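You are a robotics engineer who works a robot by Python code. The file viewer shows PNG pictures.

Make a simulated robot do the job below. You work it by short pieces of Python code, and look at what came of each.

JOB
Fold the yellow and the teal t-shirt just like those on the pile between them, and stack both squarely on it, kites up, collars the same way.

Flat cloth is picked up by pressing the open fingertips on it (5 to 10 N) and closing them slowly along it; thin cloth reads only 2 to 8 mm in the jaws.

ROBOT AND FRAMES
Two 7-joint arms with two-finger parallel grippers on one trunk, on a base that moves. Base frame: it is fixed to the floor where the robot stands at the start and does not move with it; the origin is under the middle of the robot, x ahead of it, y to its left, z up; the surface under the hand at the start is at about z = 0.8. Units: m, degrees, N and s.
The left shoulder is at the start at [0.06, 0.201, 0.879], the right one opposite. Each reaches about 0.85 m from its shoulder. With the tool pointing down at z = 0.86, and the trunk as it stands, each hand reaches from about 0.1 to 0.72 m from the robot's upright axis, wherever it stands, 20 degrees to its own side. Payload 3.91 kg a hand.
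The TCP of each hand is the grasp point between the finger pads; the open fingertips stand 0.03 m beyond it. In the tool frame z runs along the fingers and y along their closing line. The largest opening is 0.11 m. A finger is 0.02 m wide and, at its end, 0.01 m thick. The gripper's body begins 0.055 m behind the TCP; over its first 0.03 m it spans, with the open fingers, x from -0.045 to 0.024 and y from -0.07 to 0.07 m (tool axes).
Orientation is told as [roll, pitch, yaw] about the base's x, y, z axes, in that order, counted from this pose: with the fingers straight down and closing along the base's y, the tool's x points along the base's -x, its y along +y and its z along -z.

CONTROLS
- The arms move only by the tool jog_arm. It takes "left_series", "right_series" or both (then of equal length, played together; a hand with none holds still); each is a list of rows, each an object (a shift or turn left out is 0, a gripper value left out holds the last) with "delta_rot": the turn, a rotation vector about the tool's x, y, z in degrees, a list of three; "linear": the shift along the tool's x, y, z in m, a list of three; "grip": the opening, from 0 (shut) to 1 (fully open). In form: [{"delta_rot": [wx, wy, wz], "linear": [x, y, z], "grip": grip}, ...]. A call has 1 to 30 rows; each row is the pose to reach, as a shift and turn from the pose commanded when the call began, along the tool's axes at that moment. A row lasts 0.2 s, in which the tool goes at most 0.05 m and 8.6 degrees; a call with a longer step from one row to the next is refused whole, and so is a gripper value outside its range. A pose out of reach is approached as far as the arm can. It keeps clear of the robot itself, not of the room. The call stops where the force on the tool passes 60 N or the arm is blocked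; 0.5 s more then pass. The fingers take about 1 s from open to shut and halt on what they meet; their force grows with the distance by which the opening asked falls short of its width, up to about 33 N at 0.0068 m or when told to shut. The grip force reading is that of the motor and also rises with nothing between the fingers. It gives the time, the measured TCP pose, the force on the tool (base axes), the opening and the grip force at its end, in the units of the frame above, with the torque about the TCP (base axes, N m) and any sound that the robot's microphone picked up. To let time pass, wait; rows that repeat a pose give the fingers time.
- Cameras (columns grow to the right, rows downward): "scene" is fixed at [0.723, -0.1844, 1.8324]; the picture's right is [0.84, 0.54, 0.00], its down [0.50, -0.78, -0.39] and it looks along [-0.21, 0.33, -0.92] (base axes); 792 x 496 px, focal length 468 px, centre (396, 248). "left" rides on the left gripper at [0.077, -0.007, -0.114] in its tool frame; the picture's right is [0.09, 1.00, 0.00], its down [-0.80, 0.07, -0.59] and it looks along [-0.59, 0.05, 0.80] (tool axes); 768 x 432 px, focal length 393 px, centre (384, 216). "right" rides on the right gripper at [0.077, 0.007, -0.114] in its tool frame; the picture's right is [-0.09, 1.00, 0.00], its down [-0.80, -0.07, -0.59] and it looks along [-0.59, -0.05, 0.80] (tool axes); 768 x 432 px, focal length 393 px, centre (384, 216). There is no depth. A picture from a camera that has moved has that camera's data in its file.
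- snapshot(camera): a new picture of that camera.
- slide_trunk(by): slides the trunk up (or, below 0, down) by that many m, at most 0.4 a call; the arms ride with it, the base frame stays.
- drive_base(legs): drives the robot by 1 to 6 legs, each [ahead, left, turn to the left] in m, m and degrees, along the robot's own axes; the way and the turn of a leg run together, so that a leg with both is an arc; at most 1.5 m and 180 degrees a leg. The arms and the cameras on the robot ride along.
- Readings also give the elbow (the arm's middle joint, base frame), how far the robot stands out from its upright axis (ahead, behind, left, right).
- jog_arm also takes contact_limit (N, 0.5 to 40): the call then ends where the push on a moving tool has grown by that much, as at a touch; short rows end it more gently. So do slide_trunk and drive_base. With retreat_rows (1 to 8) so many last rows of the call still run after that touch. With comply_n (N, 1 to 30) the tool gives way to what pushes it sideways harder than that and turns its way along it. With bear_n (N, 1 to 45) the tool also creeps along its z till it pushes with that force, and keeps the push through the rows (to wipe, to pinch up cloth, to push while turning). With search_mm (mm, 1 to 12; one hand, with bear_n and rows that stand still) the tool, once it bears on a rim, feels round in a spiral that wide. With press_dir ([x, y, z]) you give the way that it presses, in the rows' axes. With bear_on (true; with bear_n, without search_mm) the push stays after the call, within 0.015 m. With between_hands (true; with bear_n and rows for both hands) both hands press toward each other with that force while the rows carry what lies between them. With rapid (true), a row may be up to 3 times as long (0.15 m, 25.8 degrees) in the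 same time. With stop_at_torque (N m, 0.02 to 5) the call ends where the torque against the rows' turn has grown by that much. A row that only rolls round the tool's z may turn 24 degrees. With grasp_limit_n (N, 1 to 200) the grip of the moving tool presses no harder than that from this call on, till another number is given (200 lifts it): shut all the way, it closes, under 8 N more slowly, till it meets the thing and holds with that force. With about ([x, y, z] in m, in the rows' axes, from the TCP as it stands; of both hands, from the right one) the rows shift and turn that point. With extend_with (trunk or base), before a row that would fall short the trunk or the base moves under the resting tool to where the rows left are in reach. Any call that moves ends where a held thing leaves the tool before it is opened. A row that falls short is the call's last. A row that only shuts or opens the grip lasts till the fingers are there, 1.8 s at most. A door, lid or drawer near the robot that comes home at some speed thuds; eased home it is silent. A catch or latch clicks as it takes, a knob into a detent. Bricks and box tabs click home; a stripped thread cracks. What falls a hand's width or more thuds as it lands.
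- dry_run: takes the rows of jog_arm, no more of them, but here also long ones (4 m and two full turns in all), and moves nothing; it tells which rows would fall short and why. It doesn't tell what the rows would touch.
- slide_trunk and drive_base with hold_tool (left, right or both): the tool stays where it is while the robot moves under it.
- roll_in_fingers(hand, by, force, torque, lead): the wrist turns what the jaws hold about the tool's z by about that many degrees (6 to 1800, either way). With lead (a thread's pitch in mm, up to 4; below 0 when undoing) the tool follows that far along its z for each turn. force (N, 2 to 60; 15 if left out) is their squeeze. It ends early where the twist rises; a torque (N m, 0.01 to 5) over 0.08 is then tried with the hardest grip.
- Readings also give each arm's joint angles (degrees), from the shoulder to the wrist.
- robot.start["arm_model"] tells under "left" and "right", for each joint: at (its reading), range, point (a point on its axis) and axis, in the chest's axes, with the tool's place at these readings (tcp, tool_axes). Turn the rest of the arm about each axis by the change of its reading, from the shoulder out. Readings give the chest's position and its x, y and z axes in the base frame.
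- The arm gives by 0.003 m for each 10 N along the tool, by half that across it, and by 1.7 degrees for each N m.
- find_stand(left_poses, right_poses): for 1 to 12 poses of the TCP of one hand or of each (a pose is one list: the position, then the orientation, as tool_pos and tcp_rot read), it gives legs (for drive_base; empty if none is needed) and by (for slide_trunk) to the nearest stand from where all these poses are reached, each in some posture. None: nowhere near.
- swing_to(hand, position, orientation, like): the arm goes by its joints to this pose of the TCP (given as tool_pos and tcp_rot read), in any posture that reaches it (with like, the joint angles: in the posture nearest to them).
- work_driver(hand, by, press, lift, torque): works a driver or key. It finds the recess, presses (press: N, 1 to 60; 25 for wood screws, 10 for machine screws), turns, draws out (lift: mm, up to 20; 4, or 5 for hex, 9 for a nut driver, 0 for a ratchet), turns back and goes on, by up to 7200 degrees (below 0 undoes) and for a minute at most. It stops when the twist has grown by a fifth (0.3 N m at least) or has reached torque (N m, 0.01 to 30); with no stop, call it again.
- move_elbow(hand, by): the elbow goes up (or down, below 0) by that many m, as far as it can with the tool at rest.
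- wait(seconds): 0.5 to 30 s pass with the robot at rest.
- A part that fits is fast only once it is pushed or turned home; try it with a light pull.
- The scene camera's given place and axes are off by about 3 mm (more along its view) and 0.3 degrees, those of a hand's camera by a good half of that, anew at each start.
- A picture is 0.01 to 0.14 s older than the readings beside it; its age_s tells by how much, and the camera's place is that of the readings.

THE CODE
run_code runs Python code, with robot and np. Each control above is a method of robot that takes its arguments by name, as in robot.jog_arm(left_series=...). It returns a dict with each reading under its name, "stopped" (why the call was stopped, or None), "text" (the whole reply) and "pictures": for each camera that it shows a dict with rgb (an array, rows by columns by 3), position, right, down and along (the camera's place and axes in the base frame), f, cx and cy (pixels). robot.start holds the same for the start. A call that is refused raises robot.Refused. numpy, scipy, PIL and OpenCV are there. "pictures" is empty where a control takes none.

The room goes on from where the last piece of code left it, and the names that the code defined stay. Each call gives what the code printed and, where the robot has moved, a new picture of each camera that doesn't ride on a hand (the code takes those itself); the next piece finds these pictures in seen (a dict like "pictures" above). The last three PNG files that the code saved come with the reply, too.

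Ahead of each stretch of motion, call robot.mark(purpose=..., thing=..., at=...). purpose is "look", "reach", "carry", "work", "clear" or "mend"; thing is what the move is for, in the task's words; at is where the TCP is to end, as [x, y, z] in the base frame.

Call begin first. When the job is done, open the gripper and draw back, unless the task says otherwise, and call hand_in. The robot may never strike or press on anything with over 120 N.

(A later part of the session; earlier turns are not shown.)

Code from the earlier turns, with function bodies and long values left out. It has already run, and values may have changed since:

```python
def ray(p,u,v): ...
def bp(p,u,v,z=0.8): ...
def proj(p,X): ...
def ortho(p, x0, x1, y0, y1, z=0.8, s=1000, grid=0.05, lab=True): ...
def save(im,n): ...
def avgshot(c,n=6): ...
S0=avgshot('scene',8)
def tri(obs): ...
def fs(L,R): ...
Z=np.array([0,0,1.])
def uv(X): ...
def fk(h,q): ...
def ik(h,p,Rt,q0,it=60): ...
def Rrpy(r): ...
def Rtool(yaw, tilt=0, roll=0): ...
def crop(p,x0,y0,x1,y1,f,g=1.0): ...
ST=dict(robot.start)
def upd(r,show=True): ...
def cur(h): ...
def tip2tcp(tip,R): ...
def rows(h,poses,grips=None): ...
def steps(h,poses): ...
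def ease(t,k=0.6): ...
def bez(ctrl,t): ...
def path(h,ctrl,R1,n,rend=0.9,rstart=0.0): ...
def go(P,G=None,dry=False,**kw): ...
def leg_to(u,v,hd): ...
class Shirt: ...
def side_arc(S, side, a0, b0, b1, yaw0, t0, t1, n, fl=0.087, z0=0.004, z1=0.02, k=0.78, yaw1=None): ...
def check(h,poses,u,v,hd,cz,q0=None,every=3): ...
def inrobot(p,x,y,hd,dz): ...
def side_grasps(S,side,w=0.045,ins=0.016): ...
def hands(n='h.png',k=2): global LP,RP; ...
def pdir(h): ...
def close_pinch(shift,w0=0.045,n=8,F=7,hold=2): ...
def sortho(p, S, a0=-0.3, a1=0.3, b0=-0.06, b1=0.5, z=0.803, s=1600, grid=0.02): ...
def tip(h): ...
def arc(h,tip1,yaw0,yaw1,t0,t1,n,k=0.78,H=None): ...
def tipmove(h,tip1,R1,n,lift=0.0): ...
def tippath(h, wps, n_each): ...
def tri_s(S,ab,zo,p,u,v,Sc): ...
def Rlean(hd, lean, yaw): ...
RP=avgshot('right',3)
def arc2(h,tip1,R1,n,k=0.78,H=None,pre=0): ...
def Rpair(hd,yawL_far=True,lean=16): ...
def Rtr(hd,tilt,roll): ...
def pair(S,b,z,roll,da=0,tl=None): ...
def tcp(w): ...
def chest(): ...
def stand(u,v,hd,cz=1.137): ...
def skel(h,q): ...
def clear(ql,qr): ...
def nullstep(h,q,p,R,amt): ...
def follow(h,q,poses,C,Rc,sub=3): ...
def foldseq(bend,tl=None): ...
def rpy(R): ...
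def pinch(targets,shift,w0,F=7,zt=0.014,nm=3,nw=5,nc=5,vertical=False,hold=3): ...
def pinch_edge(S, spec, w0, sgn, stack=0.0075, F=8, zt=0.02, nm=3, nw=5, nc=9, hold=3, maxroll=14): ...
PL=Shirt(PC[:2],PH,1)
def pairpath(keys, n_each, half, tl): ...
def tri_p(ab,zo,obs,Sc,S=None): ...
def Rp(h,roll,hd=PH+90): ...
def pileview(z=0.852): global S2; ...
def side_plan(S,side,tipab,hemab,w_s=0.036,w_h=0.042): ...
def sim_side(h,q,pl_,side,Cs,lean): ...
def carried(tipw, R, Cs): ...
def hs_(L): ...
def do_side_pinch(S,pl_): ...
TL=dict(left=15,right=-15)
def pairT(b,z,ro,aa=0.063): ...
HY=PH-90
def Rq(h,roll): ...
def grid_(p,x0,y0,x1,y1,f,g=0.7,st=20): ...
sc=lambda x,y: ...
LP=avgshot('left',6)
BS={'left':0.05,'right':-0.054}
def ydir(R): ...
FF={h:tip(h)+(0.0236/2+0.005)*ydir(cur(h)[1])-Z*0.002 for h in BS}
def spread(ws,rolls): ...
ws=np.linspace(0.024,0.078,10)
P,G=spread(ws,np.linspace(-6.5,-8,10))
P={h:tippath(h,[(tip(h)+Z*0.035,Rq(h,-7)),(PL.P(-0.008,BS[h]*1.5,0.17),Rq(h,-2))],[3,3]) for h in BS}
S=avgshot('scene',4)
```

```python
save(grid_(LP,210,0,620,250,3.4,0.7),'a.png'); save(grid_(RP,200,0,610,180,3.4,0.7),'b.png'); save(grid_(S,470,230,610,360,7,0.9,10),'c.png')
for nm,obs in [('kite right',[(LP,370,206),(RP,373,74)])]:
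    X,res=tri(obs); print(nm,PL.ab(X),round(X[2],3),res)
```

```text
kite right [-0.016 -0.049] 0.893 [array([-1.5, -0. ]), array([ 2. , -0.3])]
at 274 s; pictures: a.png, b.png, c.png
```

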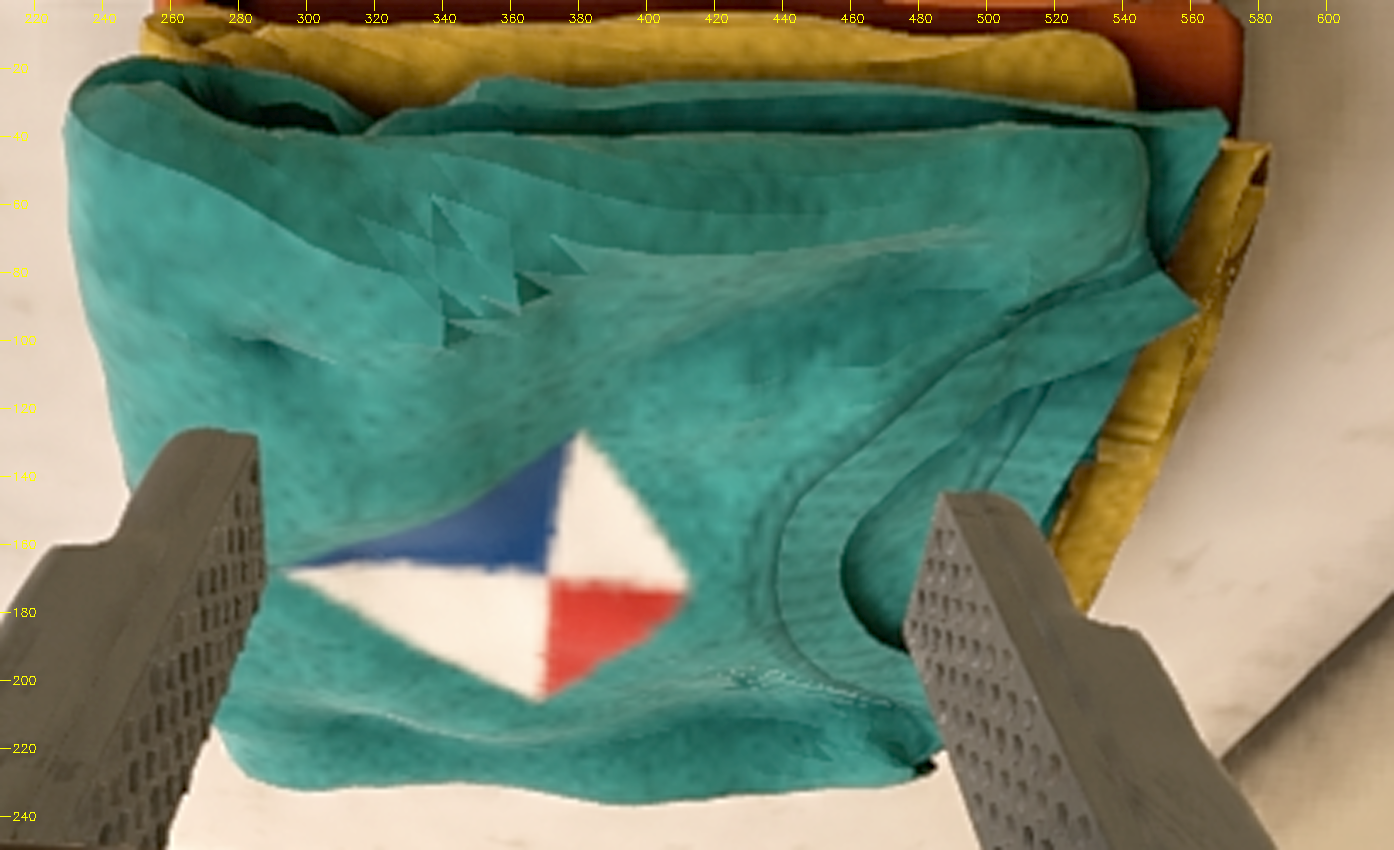

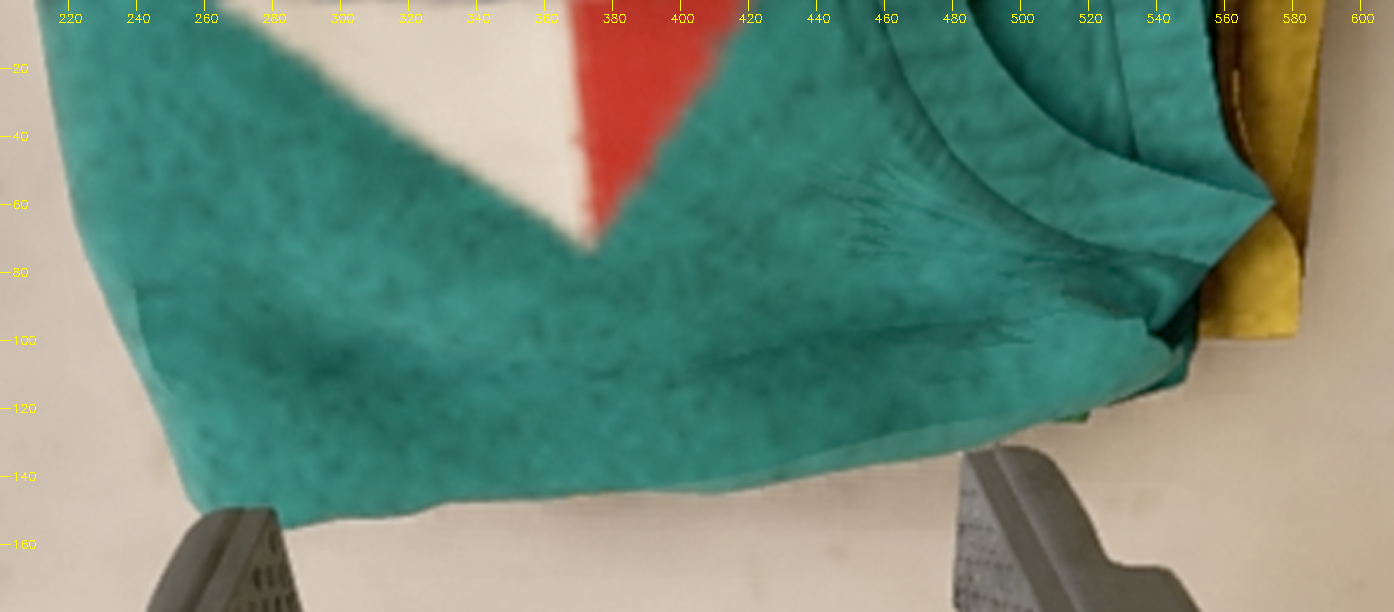

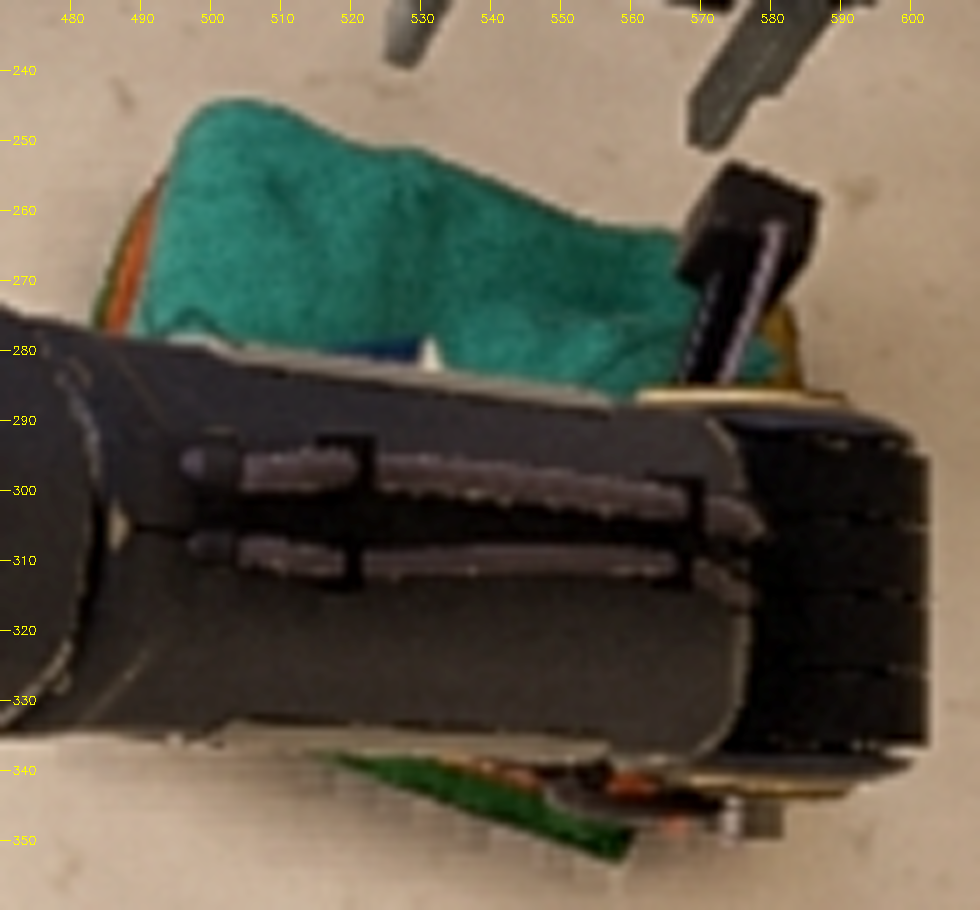

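```python
E={'left':PL.P(-0.22,0.20,0.21),'right':PL.P(-0.25,-0.22,0.21)}
P={h:tipmove(h,E[h],Rtr(HY,TL[h]*0.5,8),10,lift=0.015) for h in E}
G={h:[0.11]*10 for h in E}
r=go(P,G,dry=True)
```

```text
{'left': [0.032, 1.653], 'right': [0.036, 1.556]}
every row is in reach
at 274 s; pictures: scene
```

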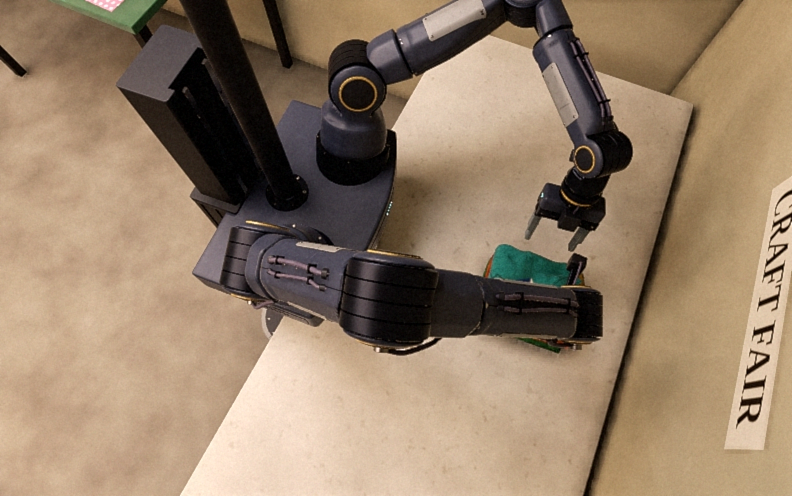

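```python
def onplane(p,x,y,z):
    d=np.array(p['along'])+np.array(p['right'])*(x-p['cx'])/p['f']+np.array(p['down'])*(y-p['cy'])/p['f']; o=np.array(p['position']); return o+d*(z-o[2])/d[2]
c1,c2=onplane(S,455,25,0.8),onplane(S,692,104,0.8); print('table left end',c1,c2,'elbow',ST['left_elbow'])
assert min(c1[1],c2[1])>0.75
robot.mark(purpose='clear',thing='pile of t-shirts',at=list(map(float,P['right'][-1][0])))
r=go(P,G)
S=avgshot('scene',8)
save(np.hstack([crop(S0,465,230,600,365,5),crop(S,465,230,600,365,5)]),'a.png')
save(np.hstack([sortho(S0,PL,-0.15,0.17,-0.14,0.14,z=0.836,s=2200),sortho(S,PL,-0.15,0.17,-0.14,0.14,z=0.885,s=2200)]),'o2.png')
hands()
```

```text
table left end [0.2447894  0.88740592 0.8       ] [0.94112989 0.98369763 0.8       ] elbow [0.525, 0.54, 1.267]
t 277.0 stopped: None
  left [0.5324, 0.3588, 1.0378] [8.4, -7.4, -74.6] F [-0.1, 0.0, 0.4] w 0.1098 gf 0.0 q [84.6, 16.3, 97.9, 140.3, -45.8, 45.6, -40.9]
  right [0.6261, -0.0618, 1.0394] [7.9, 7.6, -72.1] F [-0.1, 0.3, -0.4] w 0.11 gf 0.1 q [2.4, -2.0, -4.1, 136.7, -17.6, 38.2, 90.0]
  base [0.2903, 0.1109, 11.8] chest z 1.1377 ["left joints allow a turn about the tool's z of: [160.0, -230.0]", "right joints allow a turn about the tool's z of: [80.0, -260.0]"]
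at 277 s; pictures: scene, a.png, o2.png, h.png
```

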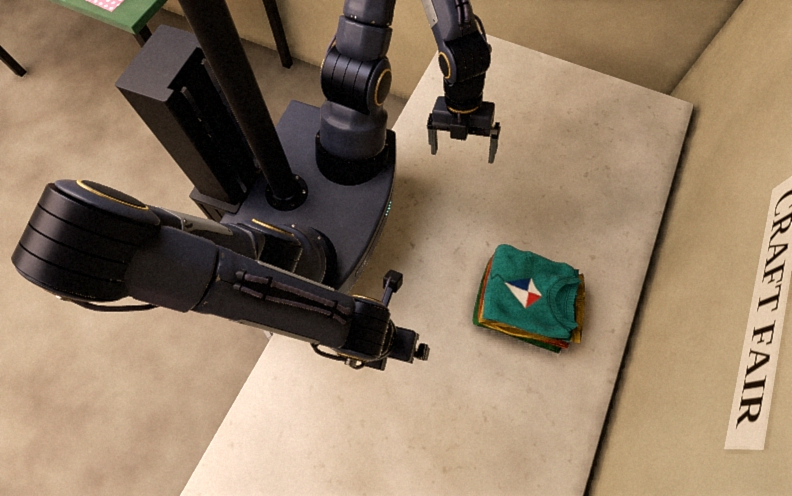

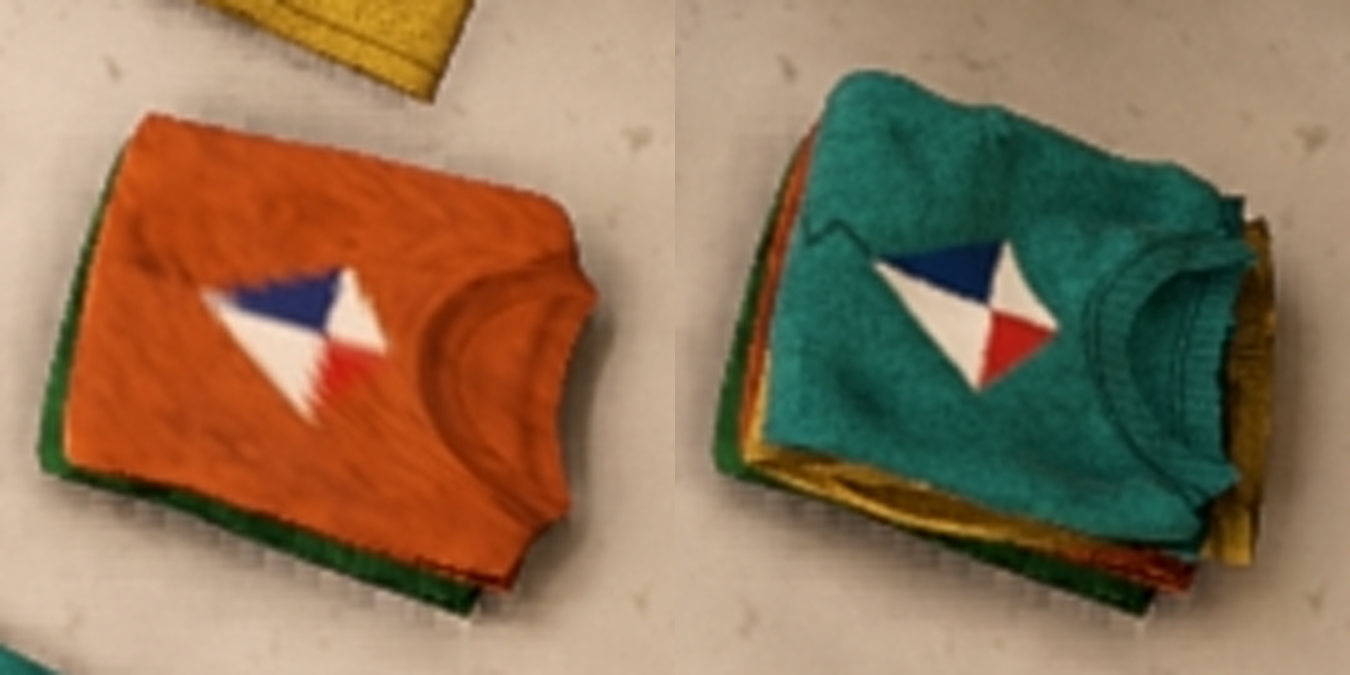

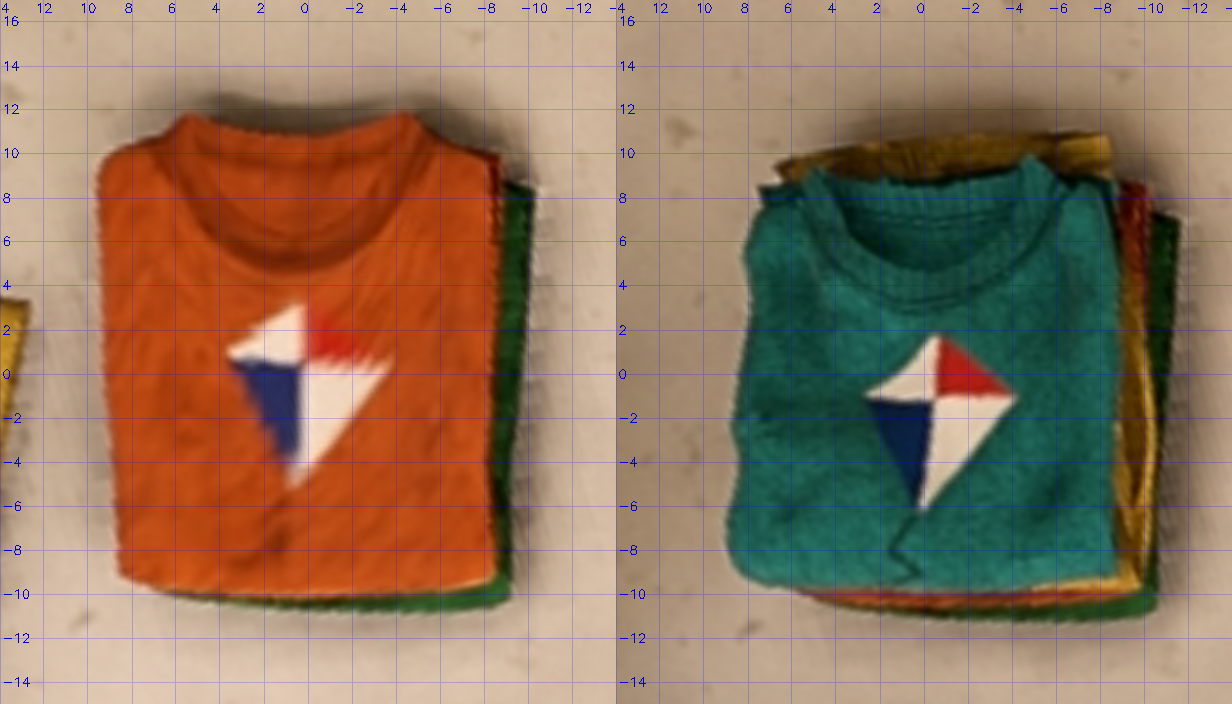

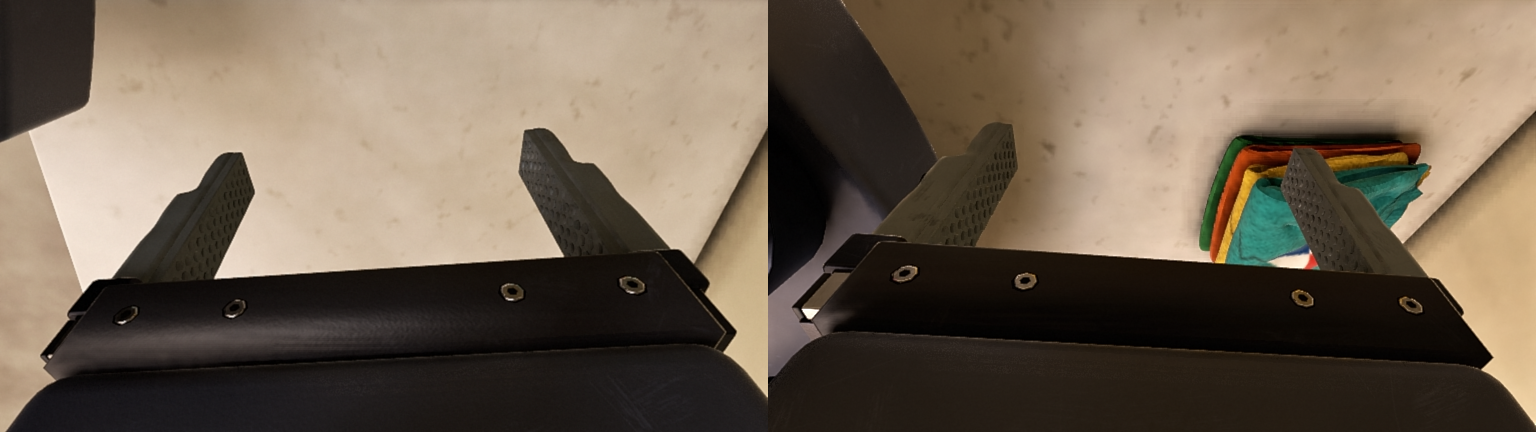

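Request:
hand_in()

```text
Handed in.
```

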